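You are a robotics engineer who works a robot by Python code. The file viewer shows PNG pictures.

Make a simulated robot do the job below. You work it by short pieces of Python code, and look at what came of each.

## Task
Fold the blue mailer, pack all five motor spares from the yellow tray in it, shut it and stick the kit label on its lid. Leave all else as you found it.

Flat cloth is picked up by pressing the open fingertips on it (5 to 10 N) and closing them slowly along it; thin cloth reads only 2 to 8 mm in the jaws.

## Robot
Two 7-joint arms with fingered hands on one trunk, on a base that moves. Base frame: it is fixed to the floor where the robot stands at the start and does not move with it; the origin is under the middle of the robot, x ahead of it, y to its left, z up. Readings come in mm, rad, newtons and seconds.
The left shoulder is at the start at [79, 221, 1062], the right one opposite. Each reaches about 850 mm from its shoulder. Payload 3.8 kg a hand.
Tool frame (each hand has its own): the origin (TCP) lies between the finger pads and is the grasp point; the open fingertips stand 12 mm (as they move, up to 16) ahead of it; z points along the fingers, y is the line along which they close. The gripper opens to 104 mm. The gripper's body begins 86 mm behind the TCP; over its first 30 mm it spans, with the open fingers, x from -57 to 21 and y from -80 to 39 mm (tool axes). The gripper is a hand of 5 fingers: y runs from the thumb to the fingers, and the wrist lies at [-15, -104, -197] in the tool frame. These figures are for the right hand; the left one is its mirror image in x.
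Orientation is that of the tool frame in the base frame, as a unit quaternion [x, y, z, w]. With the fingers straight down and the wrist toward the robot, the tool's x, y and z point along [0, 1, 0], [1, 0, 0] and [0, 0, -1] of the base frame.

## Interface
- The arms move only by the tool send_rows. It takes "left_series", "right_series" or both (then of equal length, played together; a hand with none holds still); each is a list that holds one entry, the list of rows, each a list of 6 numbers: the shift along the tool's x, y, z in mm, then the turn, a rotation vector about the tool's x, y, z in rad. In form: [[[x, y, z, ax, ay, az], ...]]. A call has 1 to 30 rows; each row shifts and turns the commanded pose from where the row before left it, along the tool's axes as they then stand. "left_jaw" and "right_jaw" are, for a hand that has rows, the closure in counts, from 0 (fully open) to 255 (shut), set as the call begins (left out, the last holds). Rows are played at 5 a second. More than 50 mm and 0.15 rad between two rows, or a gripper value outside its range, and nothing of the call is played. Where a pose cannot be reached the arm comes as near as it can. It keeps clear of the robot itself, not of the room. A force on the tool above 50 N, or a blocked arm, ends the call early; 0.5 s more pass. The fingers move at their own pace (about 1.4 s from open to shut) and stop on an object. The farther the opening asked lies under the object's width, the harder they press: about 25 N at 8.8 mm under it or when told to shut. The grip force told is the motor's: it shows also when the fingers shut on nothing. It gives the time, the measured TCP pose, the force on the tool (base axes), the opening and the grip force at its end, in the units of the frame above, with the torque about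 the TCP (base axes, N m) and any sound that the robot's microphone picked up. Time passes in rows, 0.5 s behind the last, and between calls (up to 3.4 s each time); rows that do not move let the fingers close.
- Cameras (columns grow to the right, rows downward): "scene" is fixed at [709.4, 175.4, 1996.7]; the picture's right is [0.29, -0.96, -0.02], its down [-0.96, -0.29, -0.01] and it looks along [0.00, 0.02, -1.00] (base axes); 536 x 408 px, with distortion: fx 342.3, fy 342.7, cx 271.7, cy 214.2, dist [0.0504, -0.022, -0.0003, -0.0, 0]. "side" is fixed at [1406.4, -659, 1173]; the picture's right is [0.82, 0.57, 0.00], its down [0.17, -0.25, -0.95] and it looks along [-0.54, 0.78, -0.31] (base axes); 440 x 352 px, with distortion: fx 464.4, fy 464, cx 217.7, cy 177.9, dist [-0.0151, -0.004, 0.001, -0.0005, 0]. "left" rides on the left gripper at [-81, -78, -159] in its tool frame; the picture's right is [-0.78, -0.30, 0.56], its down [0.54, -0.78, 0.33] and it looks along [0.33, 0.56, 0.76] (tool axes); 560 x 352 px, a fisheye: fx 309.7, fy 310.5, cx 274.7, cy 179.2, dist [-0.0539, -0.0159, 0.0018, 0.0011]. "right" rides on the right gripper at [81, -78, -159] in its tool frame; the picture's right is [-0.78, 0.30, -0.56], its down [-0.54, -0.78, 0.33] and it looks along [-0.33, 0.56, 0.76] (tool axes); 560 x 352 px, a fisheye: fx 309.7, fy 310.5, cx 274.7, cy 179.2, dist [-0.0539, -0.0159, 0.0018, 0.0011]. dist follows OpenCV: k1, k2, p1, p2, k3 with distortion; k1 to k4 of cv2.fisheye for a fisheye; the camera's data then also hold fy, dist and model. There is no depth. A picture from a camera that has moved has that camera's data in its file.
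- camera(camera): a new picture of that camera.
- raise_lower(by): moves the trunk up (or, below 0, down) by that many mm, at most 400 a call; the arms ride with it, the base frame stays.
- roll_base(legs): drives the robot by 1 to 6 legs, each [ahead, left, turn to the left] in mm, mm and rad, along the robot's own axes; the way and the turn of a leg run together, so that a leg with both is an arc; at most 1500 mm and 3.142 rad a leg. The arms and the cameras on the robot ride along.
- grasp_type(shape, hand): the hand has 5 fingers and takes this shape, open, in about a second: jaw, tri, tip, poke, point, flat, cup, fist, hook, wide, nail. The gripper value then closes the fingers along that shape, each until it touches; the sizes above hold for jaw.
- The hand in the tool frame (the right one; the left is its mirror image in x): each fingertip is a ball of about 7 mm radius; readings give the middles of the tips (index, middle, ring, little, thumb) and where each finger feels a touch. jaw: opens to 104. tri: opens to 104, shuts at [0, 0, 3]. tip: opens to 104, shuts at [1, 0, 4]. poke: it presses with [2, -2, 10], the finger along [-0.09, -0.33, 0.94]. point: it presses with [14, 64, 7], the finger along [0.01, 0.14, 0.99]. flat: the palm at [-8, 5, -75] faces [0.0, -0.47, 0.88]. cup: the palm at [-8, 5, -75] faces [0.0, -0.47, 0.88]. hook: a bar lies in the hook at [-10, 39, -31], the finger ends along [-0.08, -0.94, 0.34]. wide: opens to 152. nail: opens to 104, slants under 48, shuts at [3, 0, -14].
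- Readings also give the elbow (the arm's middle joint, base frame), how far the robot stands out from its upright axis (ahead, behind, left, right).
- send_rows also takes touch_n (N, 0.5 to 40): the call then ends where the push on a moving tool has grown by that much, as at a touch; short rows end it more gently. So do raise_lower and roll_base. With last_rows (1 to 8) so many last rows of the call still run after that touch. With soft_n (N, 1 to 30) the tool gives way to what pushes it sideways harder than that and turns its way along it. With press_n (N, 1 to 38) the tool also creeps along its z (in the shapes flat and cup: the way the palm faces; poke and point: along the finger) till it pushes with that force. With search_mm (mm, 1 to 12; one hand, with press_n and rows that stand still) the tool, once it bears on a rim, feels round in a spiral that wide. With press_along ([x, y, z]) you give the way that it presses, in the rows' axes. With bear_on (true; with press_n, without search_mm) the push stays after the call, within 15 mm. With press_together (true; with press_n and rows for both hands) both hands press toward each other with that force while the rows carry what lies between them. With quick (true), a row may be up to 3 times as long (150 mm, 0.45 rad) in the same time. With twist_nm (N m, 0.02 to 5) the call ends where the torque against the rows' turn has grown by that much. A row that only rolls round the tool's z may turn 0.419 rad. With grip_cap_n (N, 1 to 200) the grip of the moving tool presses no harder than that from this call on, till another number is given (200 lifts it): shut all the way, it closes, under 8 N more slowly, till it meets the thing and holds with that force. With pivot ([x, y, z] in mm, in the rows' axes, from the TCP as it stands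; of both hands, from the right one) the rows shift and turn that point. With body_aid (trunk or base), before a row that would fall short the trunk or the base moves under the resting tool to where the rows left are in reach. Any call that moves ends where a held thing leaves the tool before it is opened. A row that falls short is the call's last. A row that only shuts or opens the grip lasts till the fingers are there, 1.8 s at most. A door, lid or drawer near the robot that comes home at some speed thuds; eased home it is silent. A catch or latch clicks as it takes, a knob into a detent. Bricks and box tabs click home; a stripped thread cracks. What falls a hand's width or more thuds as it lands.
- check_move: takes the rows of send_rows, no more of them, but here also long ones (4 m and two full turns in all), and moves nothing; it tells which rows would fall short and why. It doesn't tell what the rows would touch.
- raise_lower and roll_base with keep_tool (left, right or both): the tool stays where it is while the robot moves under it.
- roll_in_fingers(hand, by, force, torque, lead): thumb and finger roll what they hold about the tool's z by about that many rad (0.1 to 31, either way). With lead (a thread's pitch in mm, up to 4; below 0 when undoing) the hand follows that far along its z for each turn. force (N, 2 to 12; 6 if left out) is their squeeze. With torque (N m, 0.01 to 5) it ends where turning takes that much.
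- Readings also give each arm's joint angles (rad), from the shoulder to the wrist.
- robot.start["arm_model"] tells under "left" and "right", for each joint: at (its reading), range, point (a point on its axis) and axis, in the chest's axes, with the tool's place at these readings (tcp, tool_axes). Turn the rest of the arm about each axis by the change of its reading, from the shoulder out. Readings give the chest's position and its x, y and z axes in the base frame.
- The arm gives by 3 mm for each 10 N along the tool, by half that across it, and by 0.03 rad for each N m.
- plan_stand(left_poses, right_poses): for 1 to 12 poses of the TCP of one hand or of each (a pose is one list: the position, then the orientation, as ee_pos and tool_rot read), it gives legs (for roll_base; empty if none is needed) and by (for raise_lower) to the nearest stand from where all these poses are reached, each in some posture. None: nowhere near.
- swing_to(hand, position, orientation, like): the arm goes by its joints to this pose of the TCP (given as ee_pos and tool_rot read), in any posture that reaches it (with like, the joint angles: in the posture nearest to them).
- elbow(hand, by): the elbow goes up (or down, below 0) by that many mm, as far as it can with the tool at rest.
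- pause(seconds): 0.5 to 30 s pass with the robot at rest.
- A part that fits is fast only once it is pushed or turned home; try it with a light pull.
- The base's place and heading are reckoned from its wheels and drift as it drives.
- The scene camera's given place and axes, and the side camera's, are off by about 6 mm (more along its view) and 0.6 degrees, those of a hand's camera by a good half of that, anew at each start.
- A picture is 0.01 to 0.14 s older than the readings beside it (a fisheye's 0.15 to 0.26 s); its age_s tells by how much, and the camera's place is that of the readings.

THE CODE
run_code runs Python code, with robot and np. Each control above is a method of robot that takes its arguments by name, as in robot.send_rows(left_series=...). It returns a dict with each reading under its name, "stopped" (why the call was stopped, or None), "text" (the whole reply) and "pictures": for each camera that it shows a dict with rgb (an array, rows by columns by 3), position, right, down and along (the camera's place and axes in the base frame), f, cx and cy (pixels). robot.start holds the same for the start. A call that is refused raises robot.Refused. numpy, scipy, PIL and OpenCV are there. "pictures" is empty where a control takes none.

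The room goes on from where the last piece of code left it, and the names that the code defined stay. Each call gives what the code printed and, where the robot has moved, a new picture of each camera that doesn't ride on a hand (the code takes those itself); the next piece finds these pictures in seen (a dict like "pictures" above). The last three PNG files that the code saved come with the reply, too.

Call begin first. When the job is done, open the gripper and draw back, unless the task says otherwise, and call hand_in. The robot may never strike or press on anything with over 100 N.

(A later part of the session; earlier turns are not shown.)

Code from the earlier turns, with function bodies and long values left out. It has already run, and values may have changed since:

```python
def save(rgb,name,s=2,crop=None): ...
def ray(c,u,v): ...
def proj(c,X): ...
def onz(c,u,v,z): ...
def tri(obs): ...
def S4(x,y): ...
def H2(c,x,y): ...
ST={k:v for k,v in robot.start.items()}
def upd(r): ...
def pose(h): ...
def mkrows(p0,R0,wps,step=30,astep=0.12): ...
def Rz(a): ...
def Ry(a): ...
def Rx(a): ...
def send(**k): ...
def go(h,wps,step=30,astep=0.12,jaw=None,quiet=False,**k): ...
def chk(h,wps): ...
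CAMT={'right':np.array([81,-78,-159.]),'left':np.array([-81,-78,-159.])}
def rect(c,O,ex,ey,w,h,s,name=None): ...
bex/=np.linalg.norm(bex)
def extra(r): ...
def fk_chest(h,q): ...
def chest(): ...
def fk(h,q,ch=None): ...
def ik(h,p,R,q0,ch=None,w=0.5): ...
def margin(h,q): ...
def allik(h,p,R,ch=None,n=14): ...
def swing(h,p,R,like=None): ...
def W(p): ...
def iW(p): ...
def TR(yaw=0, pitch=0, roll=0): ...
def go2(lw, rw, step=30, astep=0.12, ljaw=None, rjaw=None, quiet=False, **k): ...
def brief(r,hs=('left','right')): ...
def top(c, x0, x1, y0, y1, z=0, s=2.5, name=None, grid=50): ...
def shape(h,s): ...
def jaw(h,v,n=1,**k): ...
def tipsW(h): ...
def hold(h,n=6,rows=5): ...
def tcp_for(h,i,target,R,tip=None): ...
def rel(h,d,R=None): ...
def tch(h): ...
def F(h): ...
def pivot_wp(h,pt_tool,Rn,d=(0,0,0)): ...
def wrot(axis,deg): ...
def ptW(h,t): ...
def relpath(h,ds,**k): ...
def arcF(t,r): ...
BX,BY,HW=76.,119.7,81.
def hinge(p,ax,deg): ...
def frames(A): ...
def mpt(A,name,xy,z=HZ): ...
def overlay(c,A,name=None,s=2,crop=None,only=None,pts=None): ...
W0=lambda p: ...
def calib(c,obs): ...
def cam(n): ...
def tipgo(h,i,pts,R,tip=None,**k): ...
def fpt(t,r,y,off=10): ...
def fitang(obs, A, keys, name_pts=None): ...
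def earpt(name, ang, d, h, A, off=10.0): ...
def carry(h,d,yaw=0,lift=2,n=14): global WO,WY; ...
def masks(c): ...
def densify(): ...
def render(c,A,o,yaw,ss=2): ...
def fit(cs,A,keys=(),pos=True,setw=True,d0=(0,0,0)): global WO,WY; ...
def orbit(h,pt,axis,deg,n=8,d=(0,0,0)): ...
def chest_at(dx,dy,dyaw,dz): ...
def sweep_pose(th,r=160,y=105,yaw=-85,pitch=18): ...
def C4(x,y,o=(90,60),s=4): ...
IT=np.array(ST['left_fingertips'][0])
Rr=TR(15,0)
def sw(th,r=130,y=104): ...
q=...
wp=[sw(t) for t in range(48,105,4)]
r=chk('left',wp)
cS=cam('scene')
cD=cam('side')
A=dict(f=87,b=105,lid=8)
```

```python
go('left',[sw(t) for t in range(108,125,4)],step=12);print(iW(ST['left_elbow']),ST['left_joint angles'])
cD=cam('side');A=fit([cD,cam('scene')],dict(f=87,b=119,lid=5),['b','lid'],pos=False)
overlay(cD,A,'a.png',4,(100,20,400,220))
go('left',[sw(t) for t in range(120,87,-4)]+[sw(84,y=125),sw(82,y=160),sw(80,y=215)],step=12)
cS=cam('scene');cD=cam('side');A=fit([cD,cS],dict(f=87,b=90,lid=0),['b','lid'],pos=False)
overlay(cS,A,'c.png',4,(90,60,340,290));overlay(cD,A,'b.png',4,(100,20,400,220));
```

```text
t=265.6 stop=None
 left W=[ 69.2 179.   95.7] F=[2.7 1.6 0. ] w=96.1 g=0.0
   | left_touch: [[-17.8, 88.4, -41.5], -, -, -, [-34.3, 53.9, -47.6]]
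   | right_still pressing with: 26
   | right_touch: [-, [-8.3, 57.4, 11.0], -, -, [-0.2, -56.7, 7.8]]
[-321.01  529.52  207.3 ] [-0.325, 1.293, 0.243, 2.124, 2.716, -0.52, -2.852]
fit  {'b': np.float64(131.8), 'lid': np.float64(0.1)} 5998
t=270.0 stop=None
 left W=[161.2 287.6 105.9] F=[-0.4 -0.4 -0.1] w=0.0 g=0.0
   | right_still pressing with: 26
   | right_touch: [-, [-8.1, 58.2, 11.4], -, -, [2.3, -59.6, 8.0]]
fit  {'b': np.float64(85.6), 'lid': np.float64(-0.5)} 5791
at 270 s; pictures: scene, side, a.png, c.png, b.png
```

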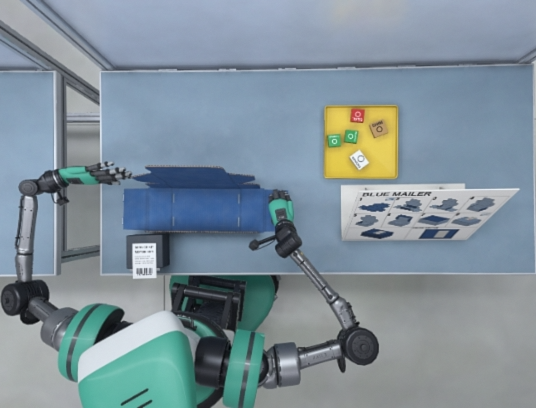

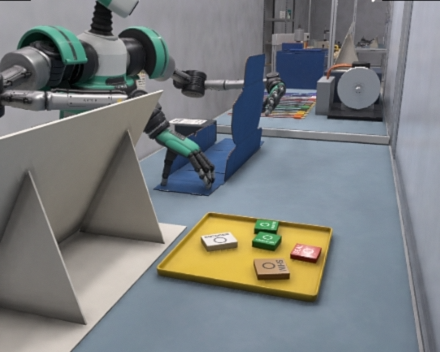

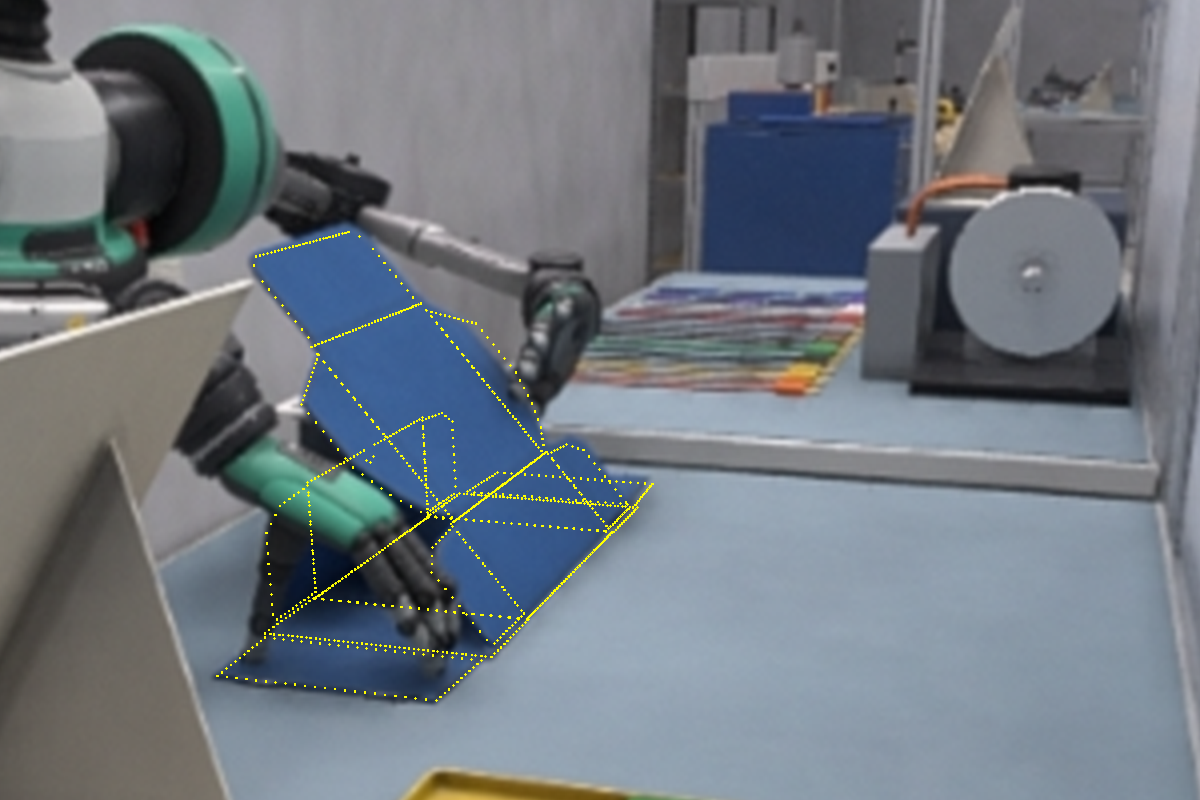

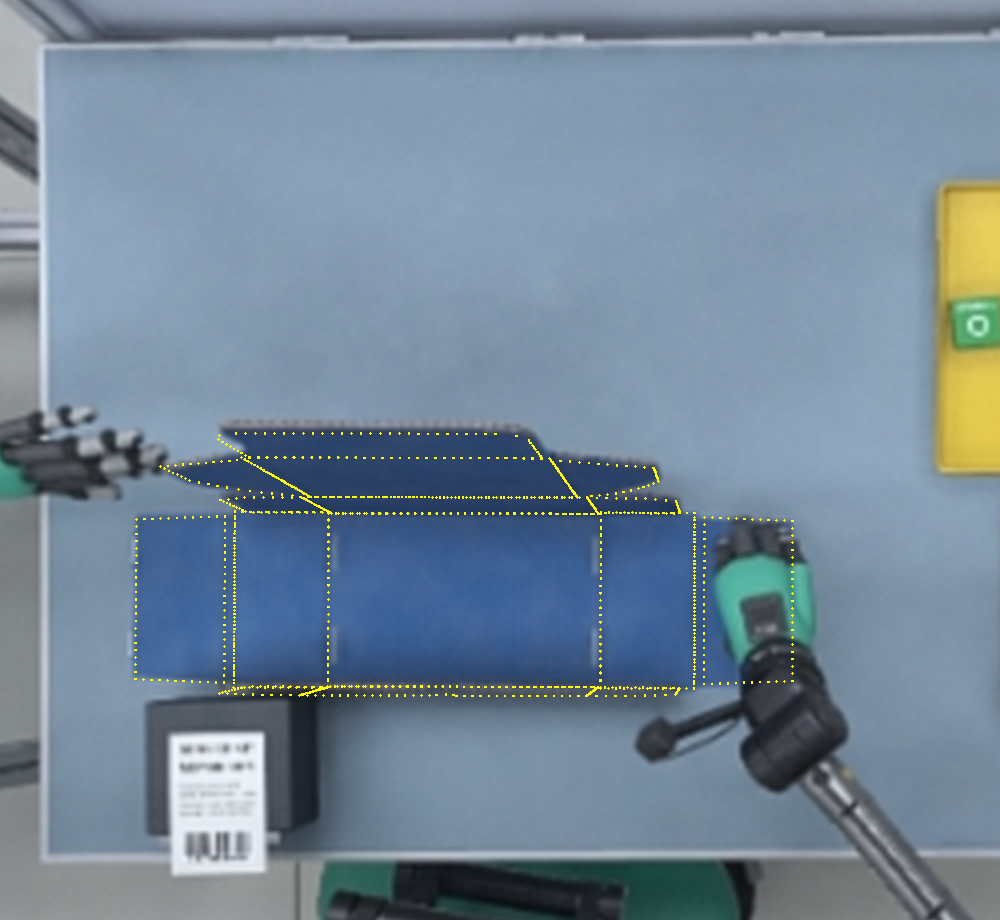

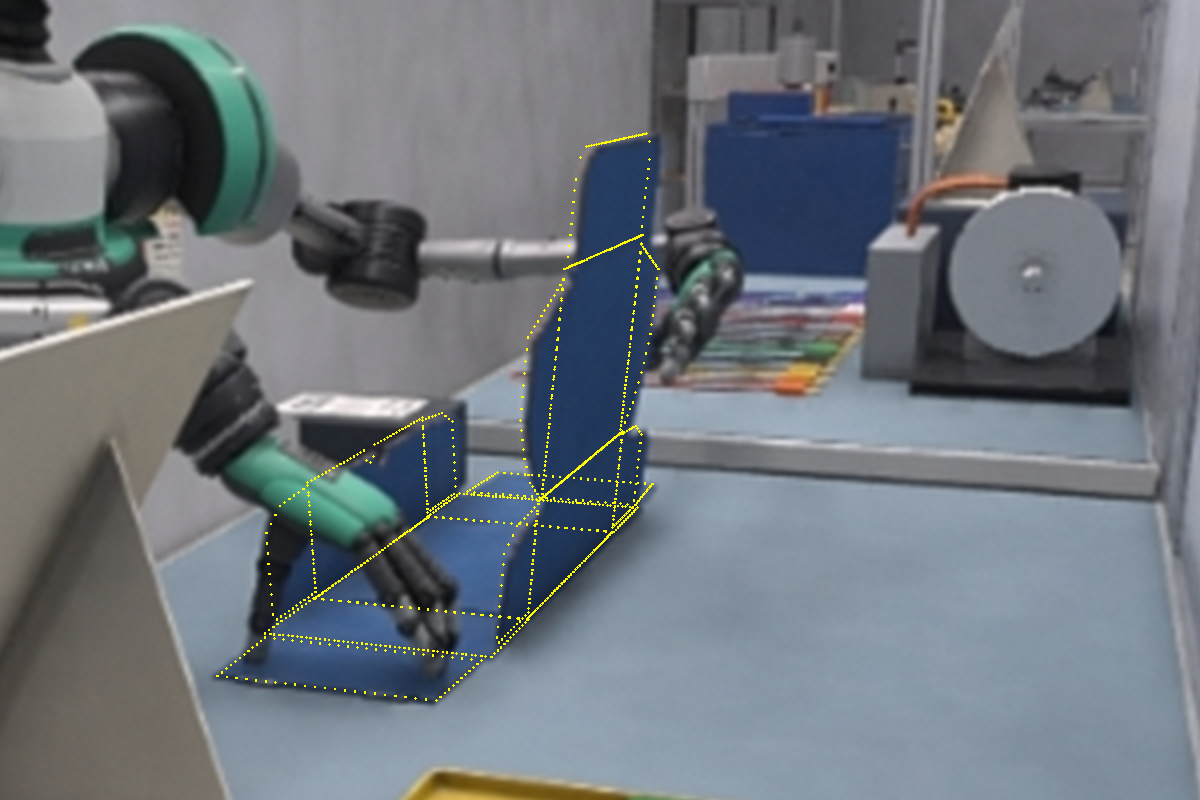

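```python
A=dict(f=87,b=85,lid=0)
PT={'left':np.array([-14.2,63.4,0.]),'right':np.array([14.2,63.4,0.])}
def earpose(name,th,d=57,h=20,pitch=18,yaw=None,dy=0):
    hd='left' if name[1]=='l' else 'right';s=1 if hd=='left' else -1
    if yaw is None: yaw=88-max(0,th-30)*0.33
    R=TR(-s*yaw,pitch)
    return tcp_for(hd,0,earpt(name,th,d,h,A)+[0,s*dy,0],R,PT[hd]),R
Rl=TR(-88,18)
go('left',[(tcp_for('left',0,[100,240,110],Rl,PT['left']),Rl)],quiet=True)
shape('left','point');jaw('left',255,2);print(ST['left_fingertips'],ST['left_joint angles'],iW(ST['left_elbow']))
wp0=[earpose('bl',-14,dy=40),earpose('bl',-14)]
wp=[earpose('bl',t) for t in np.arange(-4,133,8)]
r=chk('left',wp0+wp[::2])
if 'every row' in r['text']:
    go('left',wp0,step=20,quiet=True);print(tipsW('left')[0],tch('left'))
    for k in (wp[:7],wp[7:13],wp[13:]):
        go('left',k,step=12,quiet=True);print(tipsW('left')[0].round(1),F('left'),tch('left'),iW(ST['left_elbow']).round())
    overlay(cam('left'),{**A,'bl':132},'a.png');overlay(cam('scene'),{**A,'bl':132},'c.png',4,(90,60,340,290))
```

```text
[[-14.4, 63.5, -0.2], [10.6, -6.6, -57.1], [24.9, -9.3, -62.7], [37.0, -10.0, -66.1], [-17.2, 31.1, -27.2]] [0.956, 1.114, -0.506, 1.337, 2.11, -1.527, -1.314] [-196.87  483.69  195.2 ]
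every row is in reach
left fingertips at the last pose, as now bent (base frame): [[671.0, 529.0, 829.0], [623.0, 602.0, 862.0], [630.0, 615.0, 867.0], [636.0, 626.0, 871.0], [640.0, 552.0, 845.0]]
[100.27 172.23  21.94] []
[ 46.6 164.8  23.9] [0.6 0.9 0. ] ['left_touch: [[-20.1, 67.9, 4.9], -, -, -, -]'] [-253.  514.  199.]
[ 19.8 125.3  28.3] [0.1 1.1 0.2] ['left_touch: [[-19.1, 68.8, 5.1], -, -, -, -]'] [-274.  533.  271.]
[28.2 87.4 25.8] [0.2 1.5 0.2] ['left_touch: [[-9.9, 66.0, 6.2], -, -, -, -]'] [-278.  529.  245.]
at 287 s; pictures: scene, side, a.png, c.png
```

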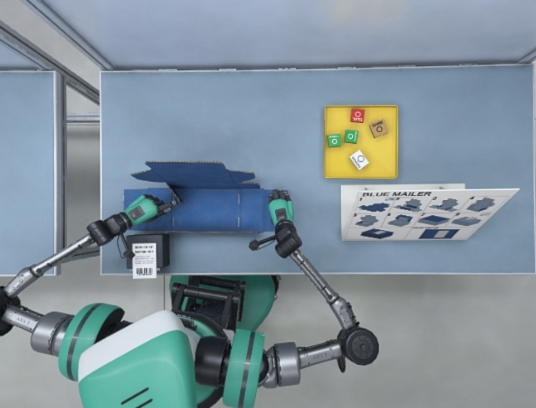

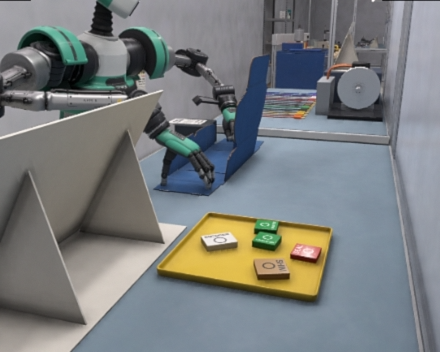

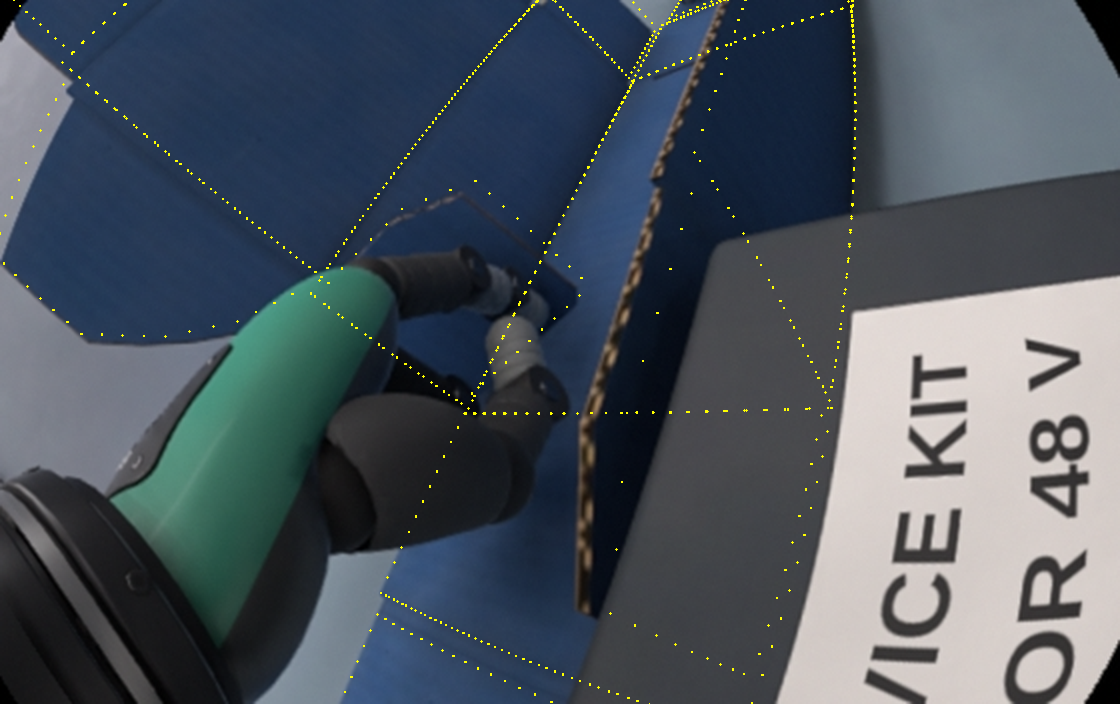

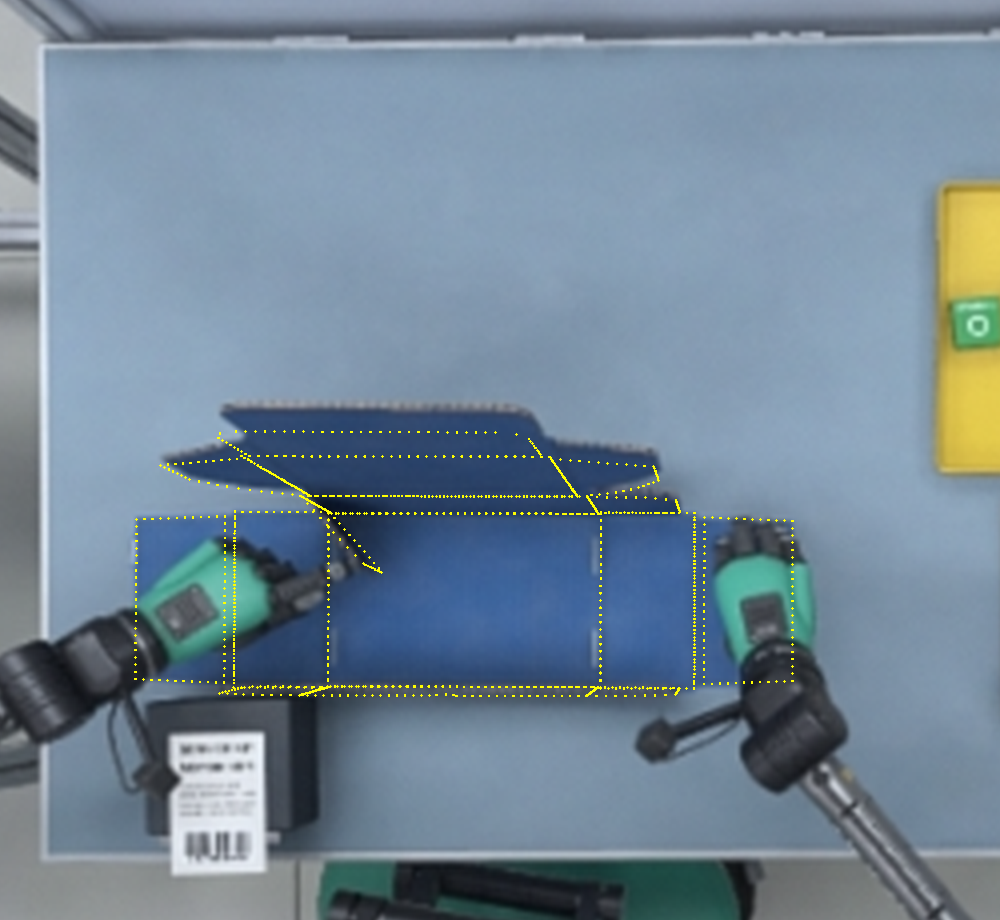

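```python
go('left',[earpose('bl',t) for t in np.arange(124,67,-8)]+[earpose('bl',70,dy=30,h=40)],step=12,quiet=True);print(tch('left'))
overlay(cam('left'),{**A,'bl':90},'a.png');overlay(cam('scene'),{**A,'bl':90},'c.png',6,(120,140,290,260));overlay(cam('right'),{**A,'bl':90},'b.png');
```

```text
[]
at 289 s; pictures: scene, side, a.png, c.png, b.png
```

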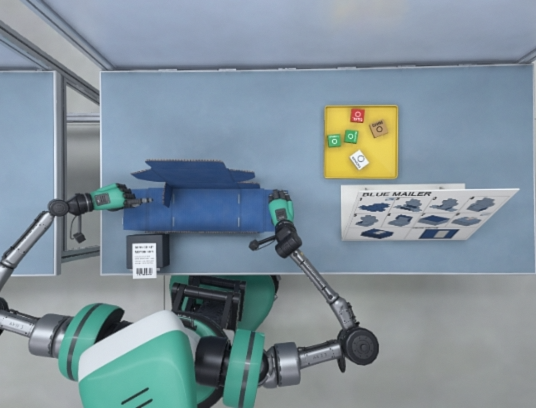

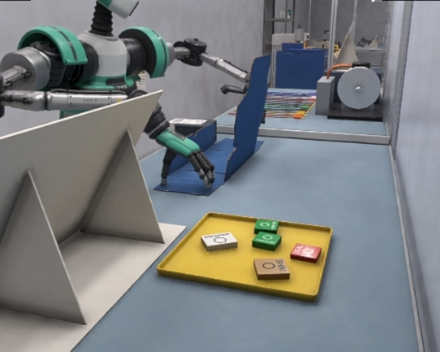

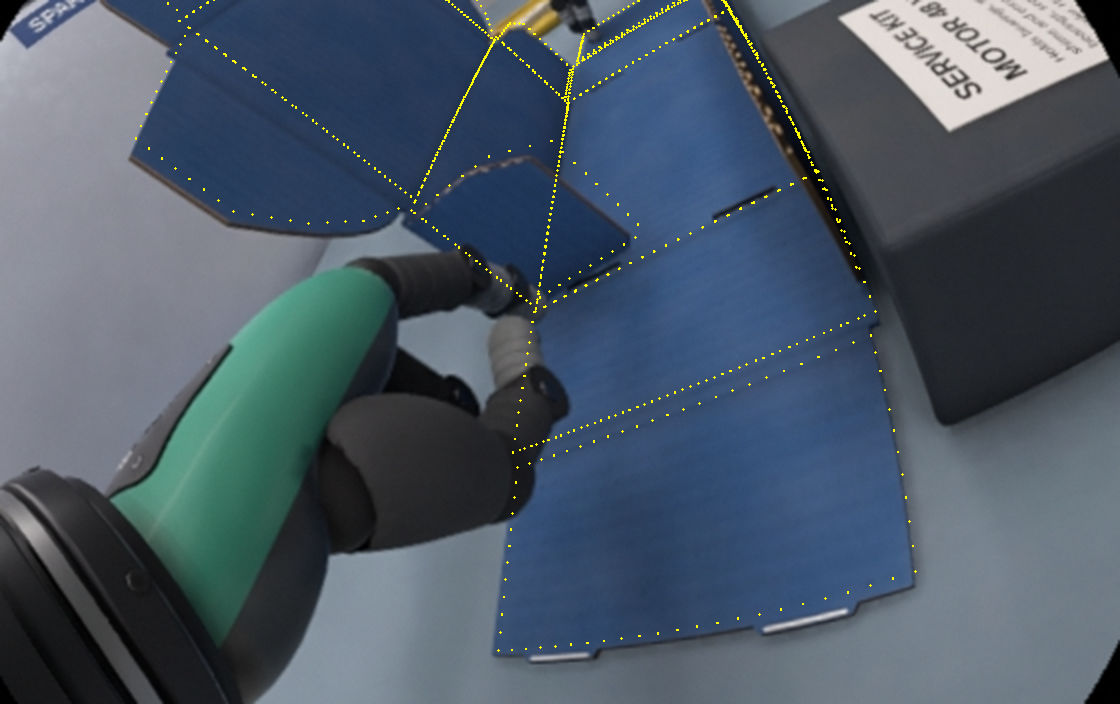

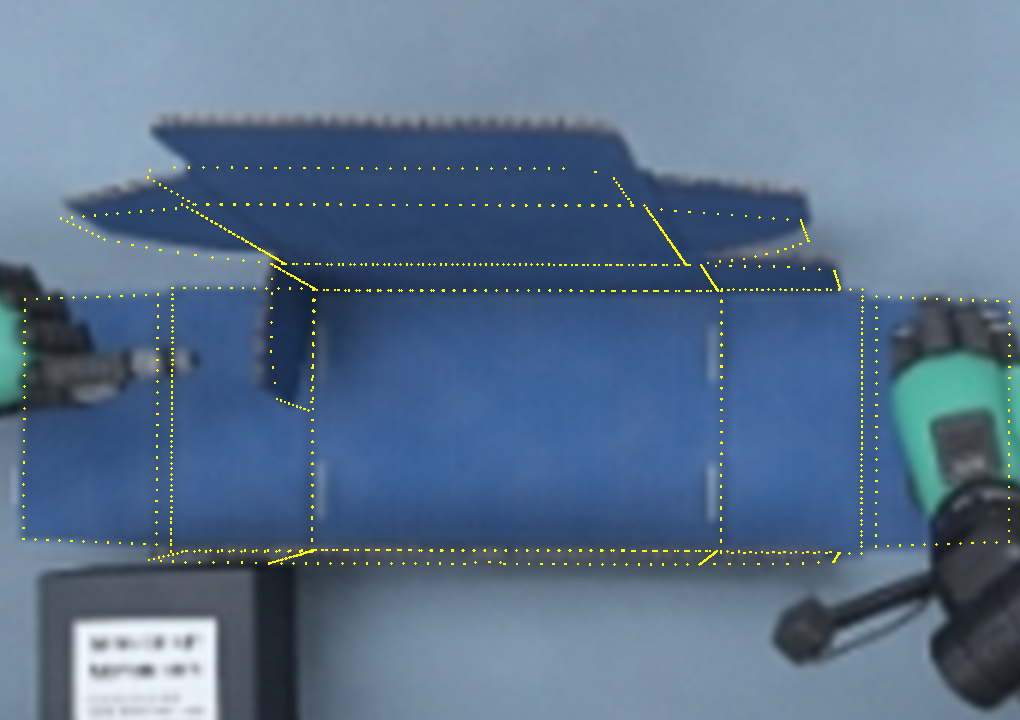

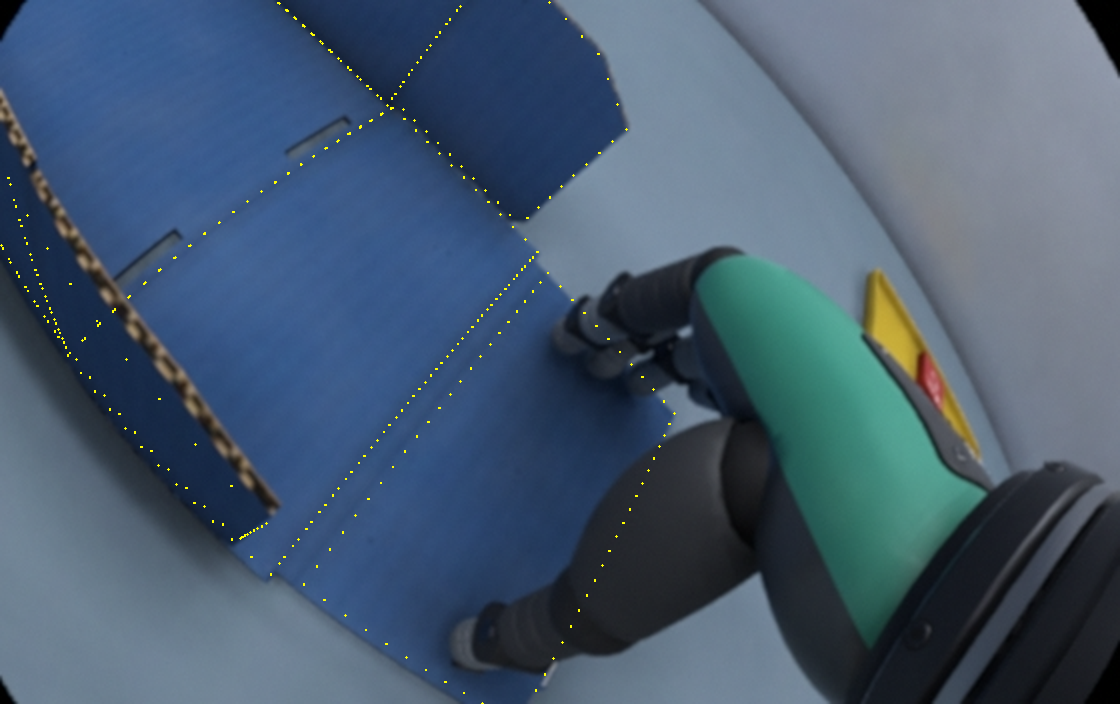

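```python
A=dict(f=90,b=83,lid=-2)
def earpose(name,th,d=57,h=20,pitch=18,yaw=None,dy=0):
    hd='left' if name[1]=='l' else 'right';s=1 if hd=='left' else -1
    if yaw is None: yaw=max(58,88-max(0,th-30)*0.33)
    R=TR(-s*yaw,pitch)
    return tcp_for(hd,0,earpt(name,th,d,h,A)+[0,s*dy,0],R,PT[hd]),R
go('left',[earpose('bl',t) for t in np.arange(76,141,8)],step=12,quiet=True);print(F('left'),tch('left'))
upd(robot.pause(seconds=2))
go('left',[earpose('bl',t) for t in np.arange(132,67,-8)]+[earpose('bl',70,dy=30,h=40)],step=12,quiet=True);print(tch('left'))
upd(robot.pause(seconds=5))
overlay(cam('left'),{**A,'bl':90},'a.png');overlay(cam('scene'),{**A,'bl':90},'c.png',6,(120,140,290,260));
```

```text
[-0.2  1.1  0.2] ['left_touch: [[-11.7, 69.1, 5.5], -, -, -, -]']
[]
at 302 s; pictures: scene, side, a.png, c.png
```

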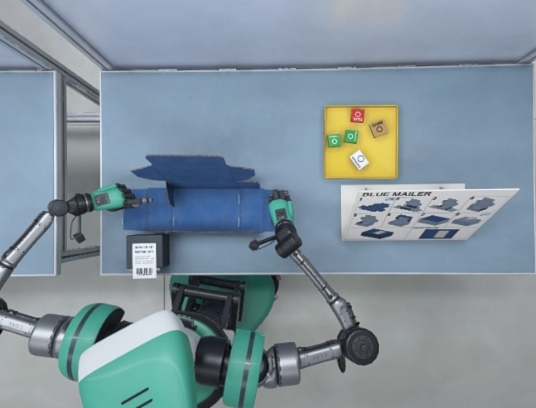

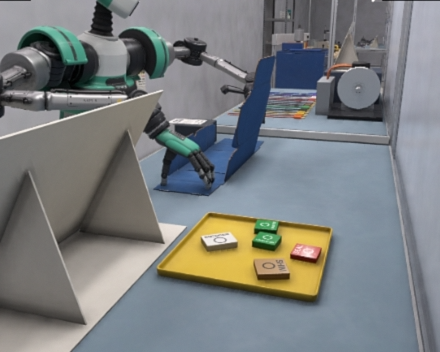

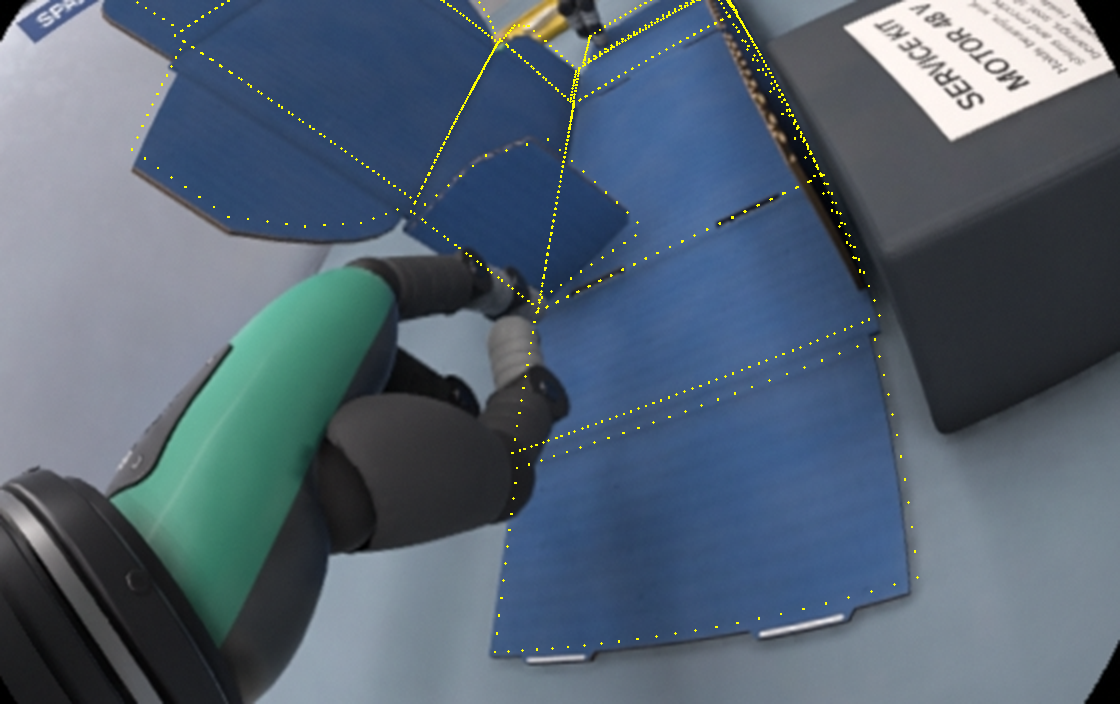

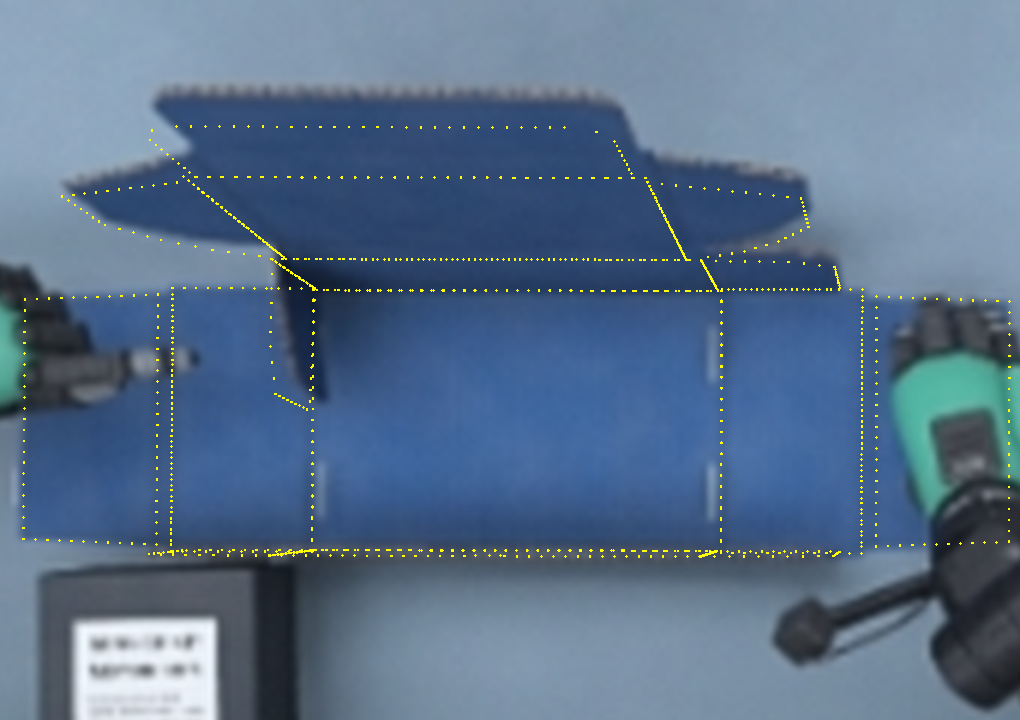

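```python
A['bl']=98
B1=fit([cam('side'),cam('scene')],A,['b','lid'],pos=False)
upd(robot.pause(seconds=10))
B2=fit([cam('side'),cam('scene')],A,['b','lid'],pos=False)
overlay(cam('side'),B2,'b.png',4,(100,20,400,220));
```

```text
fit  {'b': np.float64(79.2), 'lid': np.float64(0.6)} 5975
fit  {'b': np.float64(79.6), 'lid': np.float64(-0.0)} 5988
at 312 s; pictures: scene, side, b.png
```

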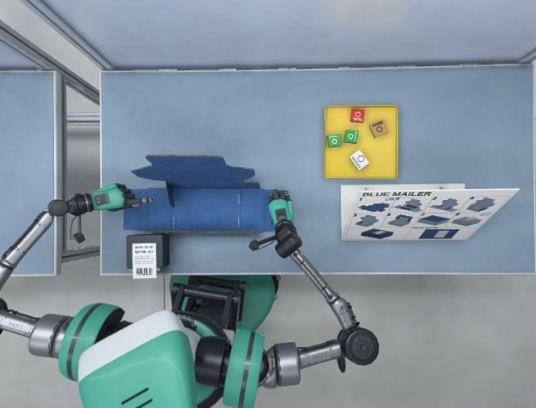

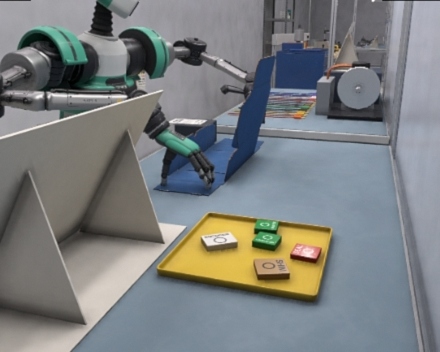

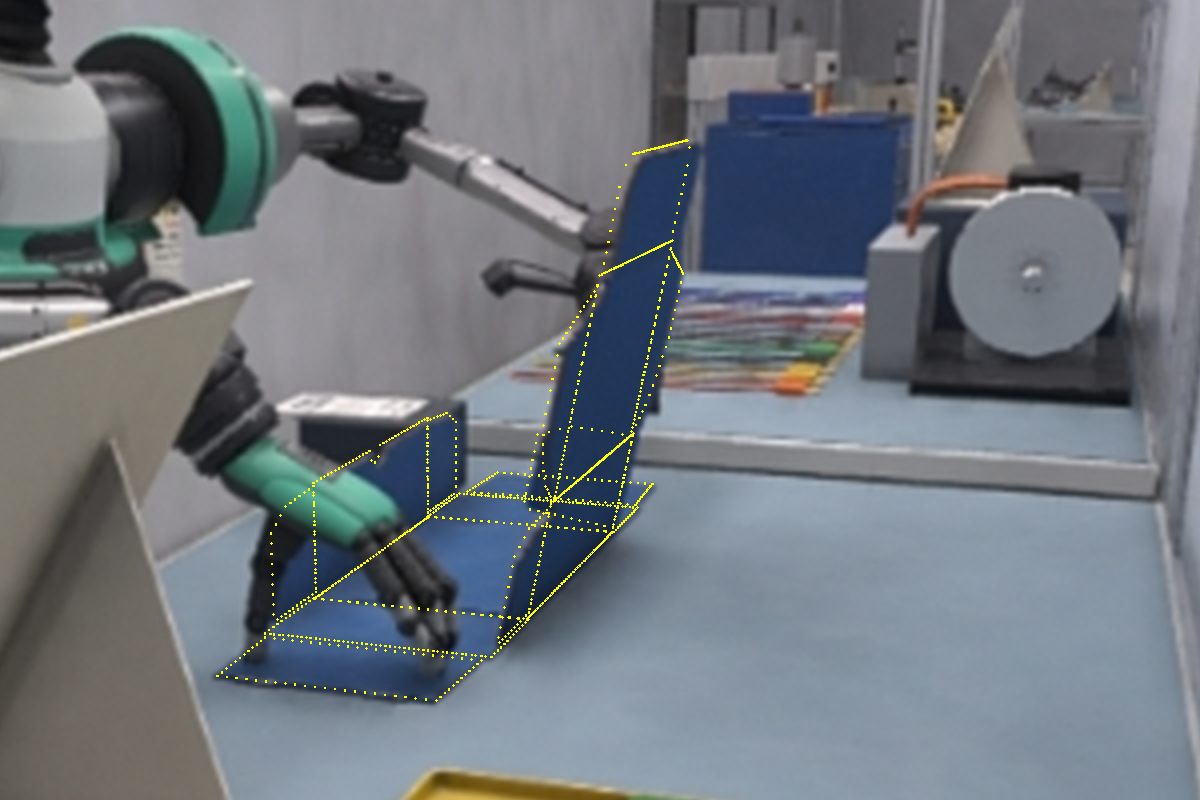

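```python
A=B2
relpath('right',[[0,0,20],[-30,-10,130]],step=20,quiet=True)
go('left',[(W([-20,270,150]),TR(-40,5))],quiet=True)
shape('left','jaw');jaw('left',20,1);shape('right','point');jaw('right',255,1)
r=upd(robot.roll_base(legs=[[0,-30,0.17]]));brief(r);print(ST['robot x, y, heading'],iW([*ST['robot x, y, heading'][:2],801]))
go2([(W([-30,250,130]),TR(-35))],[(W([-30,-250,130]),TR(45))],quiet=True)
cL=cam('left');cR=cam('right');cS=cam('scene')
A=fit([cL,cR],A,['f','b','bl'])
overlay(cL,A,'a.png');overlay(cR,A,'b.png');overlay(cS,A,'c.png',6,(120,140,290,260));
```

```text
t=322.0 stop=None
 left W=[-68.  312.5 151. ] F=[-0.5  0.4  1. ] w=96.0 g=0.1
 right W=[  12.4 -212.1  126.5] F=[ 0.3 -0.5  1.1] w=0.2 g=0.1
[229.1, 311.7, 0.291] [-459.08    9.49    0.  ]
fit [-1.8  2.1 -0.1] {'f': np.float64(93.3), 'b': np.float64(78.9), 'bl': np.float64(98.2)} 2303
at 323 s; pictures: scene, side, a.png, b.png, c.png
```

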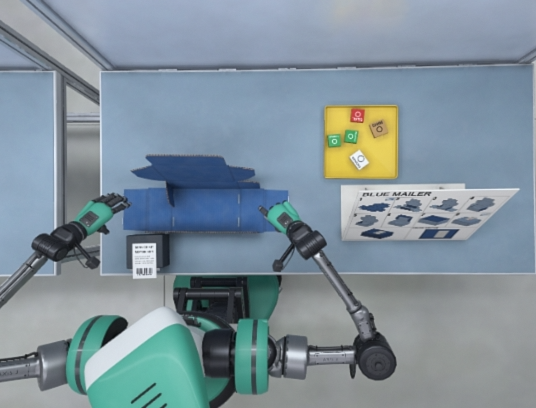

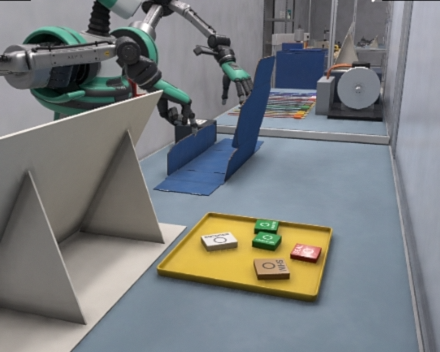

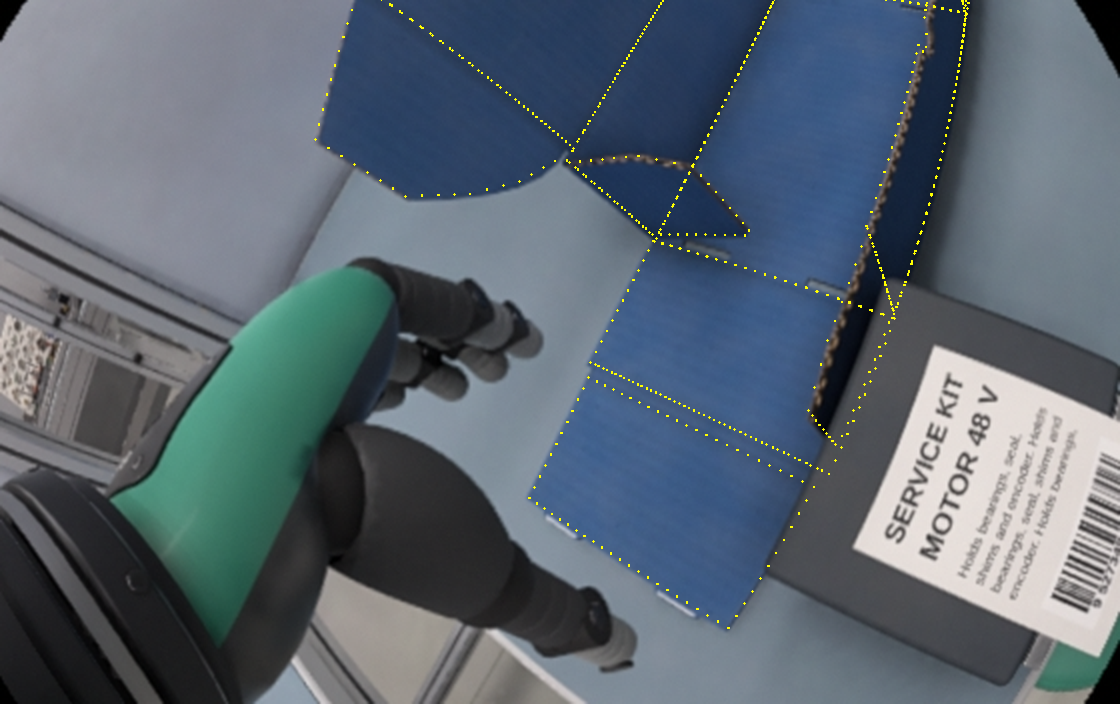

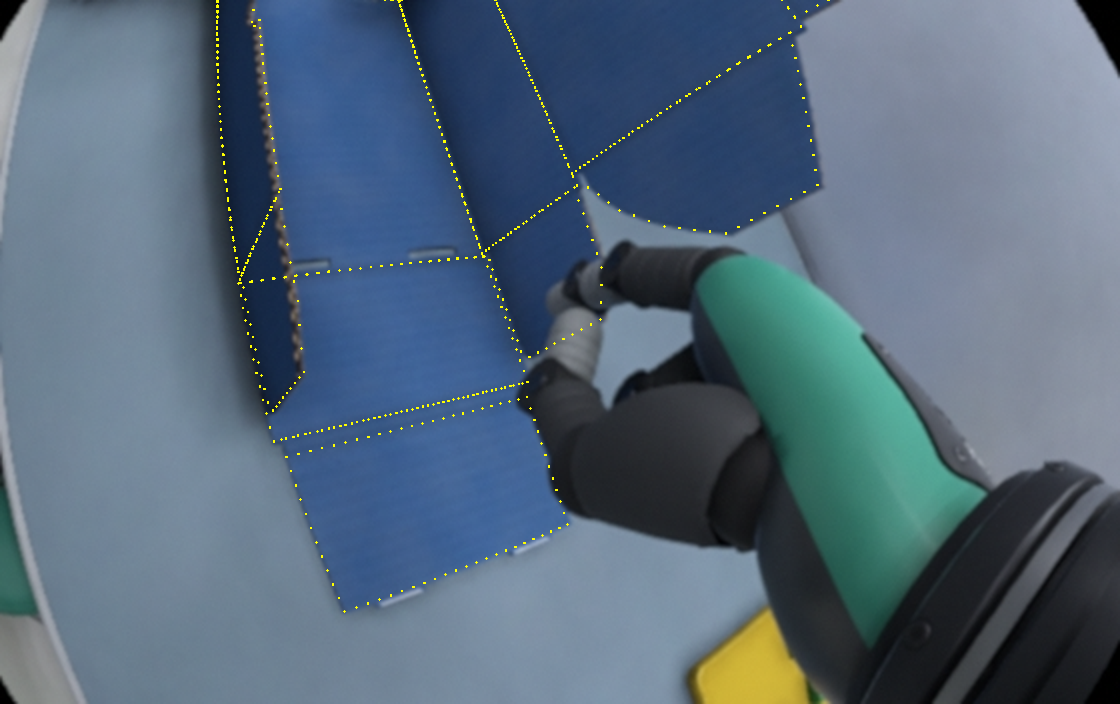

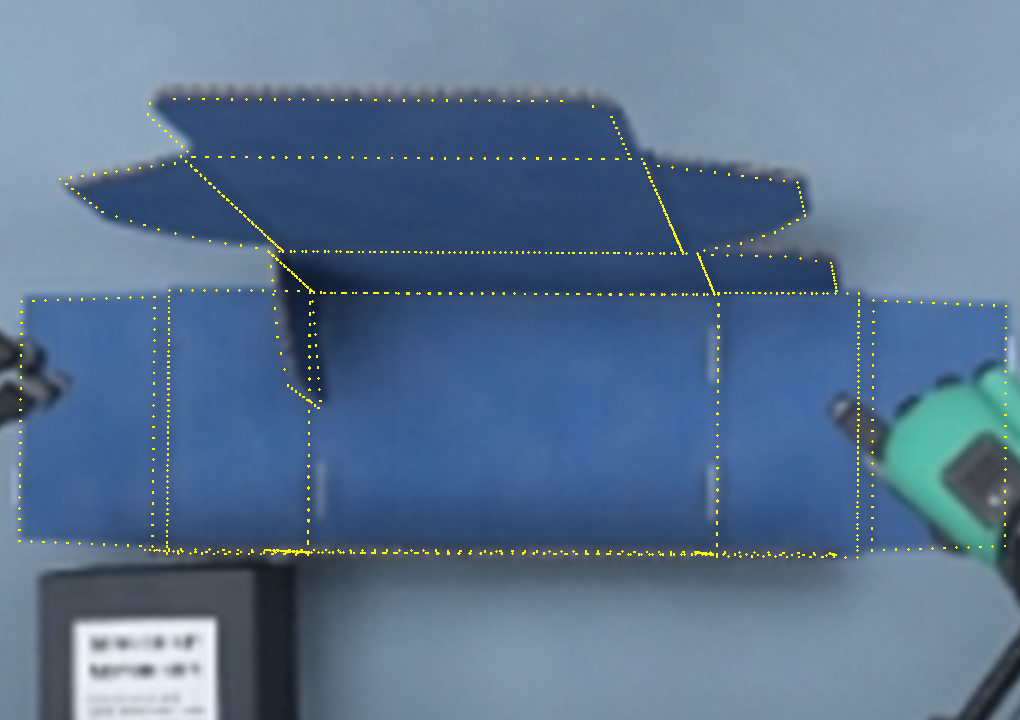

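```python
def holdflap(h,y,yaw,n=22,x=0):
    R=TR(yaw,0)
    go(h,[(W([x,y,110]),R),(W([x,y,22]),R)],quiet=True)
    go(h,[(W([x,y,6]),R)],step=4,touch_n=3,quiet=True)
    hold(h,n,6)
holdflap('left',252,-15)
BTL=np.array([846.,-11,1067]);BBL=np.array([705.,-52,801])
print(iW(BTL),iW(BBL))
def segdist(a,b,c,d):
    t=np.linspace(0,1,25)[:,None];X=a+(b-a)*t;Y=c+(d-c)*t
    return np.linalg.norm(X[:,None]-Y[None],axis=2).min()
def boarddist(pts):
    e=bex;ey=(BBL-BTL);L=np.linalg.norm(ey);ey=ey/L;n=np.cross(e,ey);D=pts-BTL
    u=D@e;v=D@ey;return np.sqrt((u-np.clip(u,0,415))**2+(v-np.clip(v,0,L))**2+(D@n)**2).min()
def survey(h,wps):
    q=ST[h+'_joint angles']
    for p,R in wps:
        q,e=ik(h,p,R,q);J=fk(h,q)[2];t=np.linspace(0,1,15)[:,None]
        print(round(e,1),q,'el',iW(J[3]).round(),'wr',iW(J[5]).round(),'cam',iW(p+R.apply(CAMT[h])).round(),'board',round(boarddist(J[3]+(J[5]-J[3])*t)),round(boarddist(J[3:4])))
def ep_r(t,dy=0,h=20): return earpose('br',t,pitch=14,yaw=max(58,82-max(0,t-30)*0.3),dy=dy,h=h)
wp0=[ep_r(-14,35,90),ep_r(-14,25),ep_r(-14)];wp=[ep_r(t) for t in np.arange(-4,138,8)]
survey('right',wp0+wp[::4])
```

```text
t=328.1 stop=None
 left W=[  1.4 250.   11.5] F=[-3.9  2.3 22.7] w=93.6 g=0.1
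   | left_mean force: [-2.08, 0.27, 16.29]
   | left_still pressing with: 22
   | left_touch: [-, [9.2, 55.1, 11.0], -, -, [-0.1, -57.5, 8.3]]
   | right_mean force: [-0.01, -0.24, 0.1]
[  46.41 -474.44  266.  ] [-100.43 -474.87    0.  ]
0.0 [ 1.32  0.98 -0.97  1.21  2.11 -1.41 -1.31] el [-212. -439.  213.] wr [ 116. -418.  237.] cam [  26. -370.  206.] board 51 204
0.0 [ 1.19  0.99 -0.99  1.25  2.12 -1.29 -1.39] el [-224. -441.  191.] wr [ 102. -408.  168.] cam [  12. -360.  138.] board 56 204
0.0 [ 1.19  0.97 -1.    1.3   2.1  -1.25 -1.34] el [-222. -438.  189.] wr [ 102. -383.  168.] cam [  12. -335.  138.] board 73 201
0.0 [ 1.17  1.01 -0.99  1.35  2.11 -1.24 -1.34] el [-230. -445.  191.] wr [  93. -386.  170.] cam [   3. -338.  139.] board 70 208
0.0 [ 1.11  1.13 -0.98  1.52  2.15 -1.18 -1.3 ] el [-257. -464.  201.] wr [  62. -385.  176.] cam [ -28. -337.  146.] board 73 234
0.0 [ 1.04  1.31 -1.    1.82  2.14 -0.91 -1.12] el [-300. -488.  225.] wr [   3. -365.  181.] cam [ -79. -303.  151.] board 101 283
0.0 [ 1.02  1.41 -1.04  2.05  1.96 -0.67 -0.8 ] el [-321. -496.  241.] wr [ -45. -327.  184.] cam [-115. -253.  153.] board 147 310
0.0 [ 1.03  1.37 -1.07  2.15  1.66 -0.59 -0.44] el [-312. -493.  233.] wr [ -59. -288.  183.] cam [-122. -207.  152.] board 178 298
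at 328 s; pictures: scene, side
```

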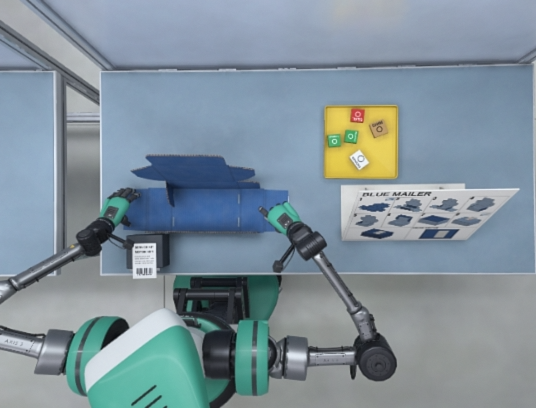

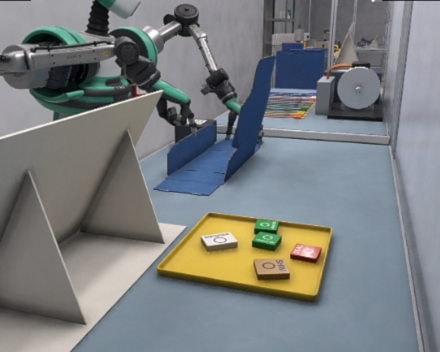

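```python
Rr=TR(82,14)
wp0=[(tcp_for('right',0,[50,-200,105],Rr,PT['right']),Rr),(tcp_for('right',0,[108,-200,92],Rr,PT['right']),Rr),ep_r(-14,24,45),ep_r(-14,5),ep_r(-14)]
r=chk('right',wp0+wp[::2])
if 'every row' in r['text']:
    go('right',wp0,step=15,quiet=True);print(tipsW('right')[0],tch('right'),F('right'))
    for k in (wp[:7],wp[7:13],wp[13:]+[ep_r(137)]):
        go('right',k,step=12,quiet=True);print(tipsW('right')[0].round(1),F('right'),tch('right'),iW(ST['right_elbow']).round())
    upd(robot.pause(seconds=1))
    go('right',[ep_r(t) for t in np.arange(130,67,-8)]+[ep_r(70,30,60)],step=12,quiet=True)
    cR=cam('right');cS=cam('scene');A['br']=92;A=fit([cR,cS],A,['b','br'],pos=False)
    overlay(cR,A,'a.png');overlay(cS,A,'c.png',6,(120,140,290,260))
```

```text
every row is in reach
right fingertips at the last pose, as now bent (base frame): [[724.0, 351.0, 833.0], [724.0, 266.0, 872.0], [738.0, 257.0, 877.0], [750.0, 254.0, 881.0], [710.0, 316.0, 852.0]]
[ 105.7  -169.84   17.58] [] [-0.9 -0.7 -0.1]
[  47.5 -166.    29.1] [ 2.1 -0.9 -0.7] ['right_touch: [[18.5, 68.2, -3.5], -, -, -, -]'] [-275. -480.  223.]
[  22.7 -126.4   32.7] [ 0.1 -0.2  0.5] ['right_touch: [[19.6, 69.8, 5.1], -, -, -, -]'] [-320. -497.  245.]
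[ 35.2 -83.8  30.5] [-0.7 -1.8  0.1] ['right_touch: [[9.8, 67.9, 6.0], -, -, -, -]'] [-298. -486.  233.]
fit  {'b': np.float64(79.2), 'br': np.float64(88.8)} 3599
at 343 s; pictures: scene, side, a.png, c.png
```

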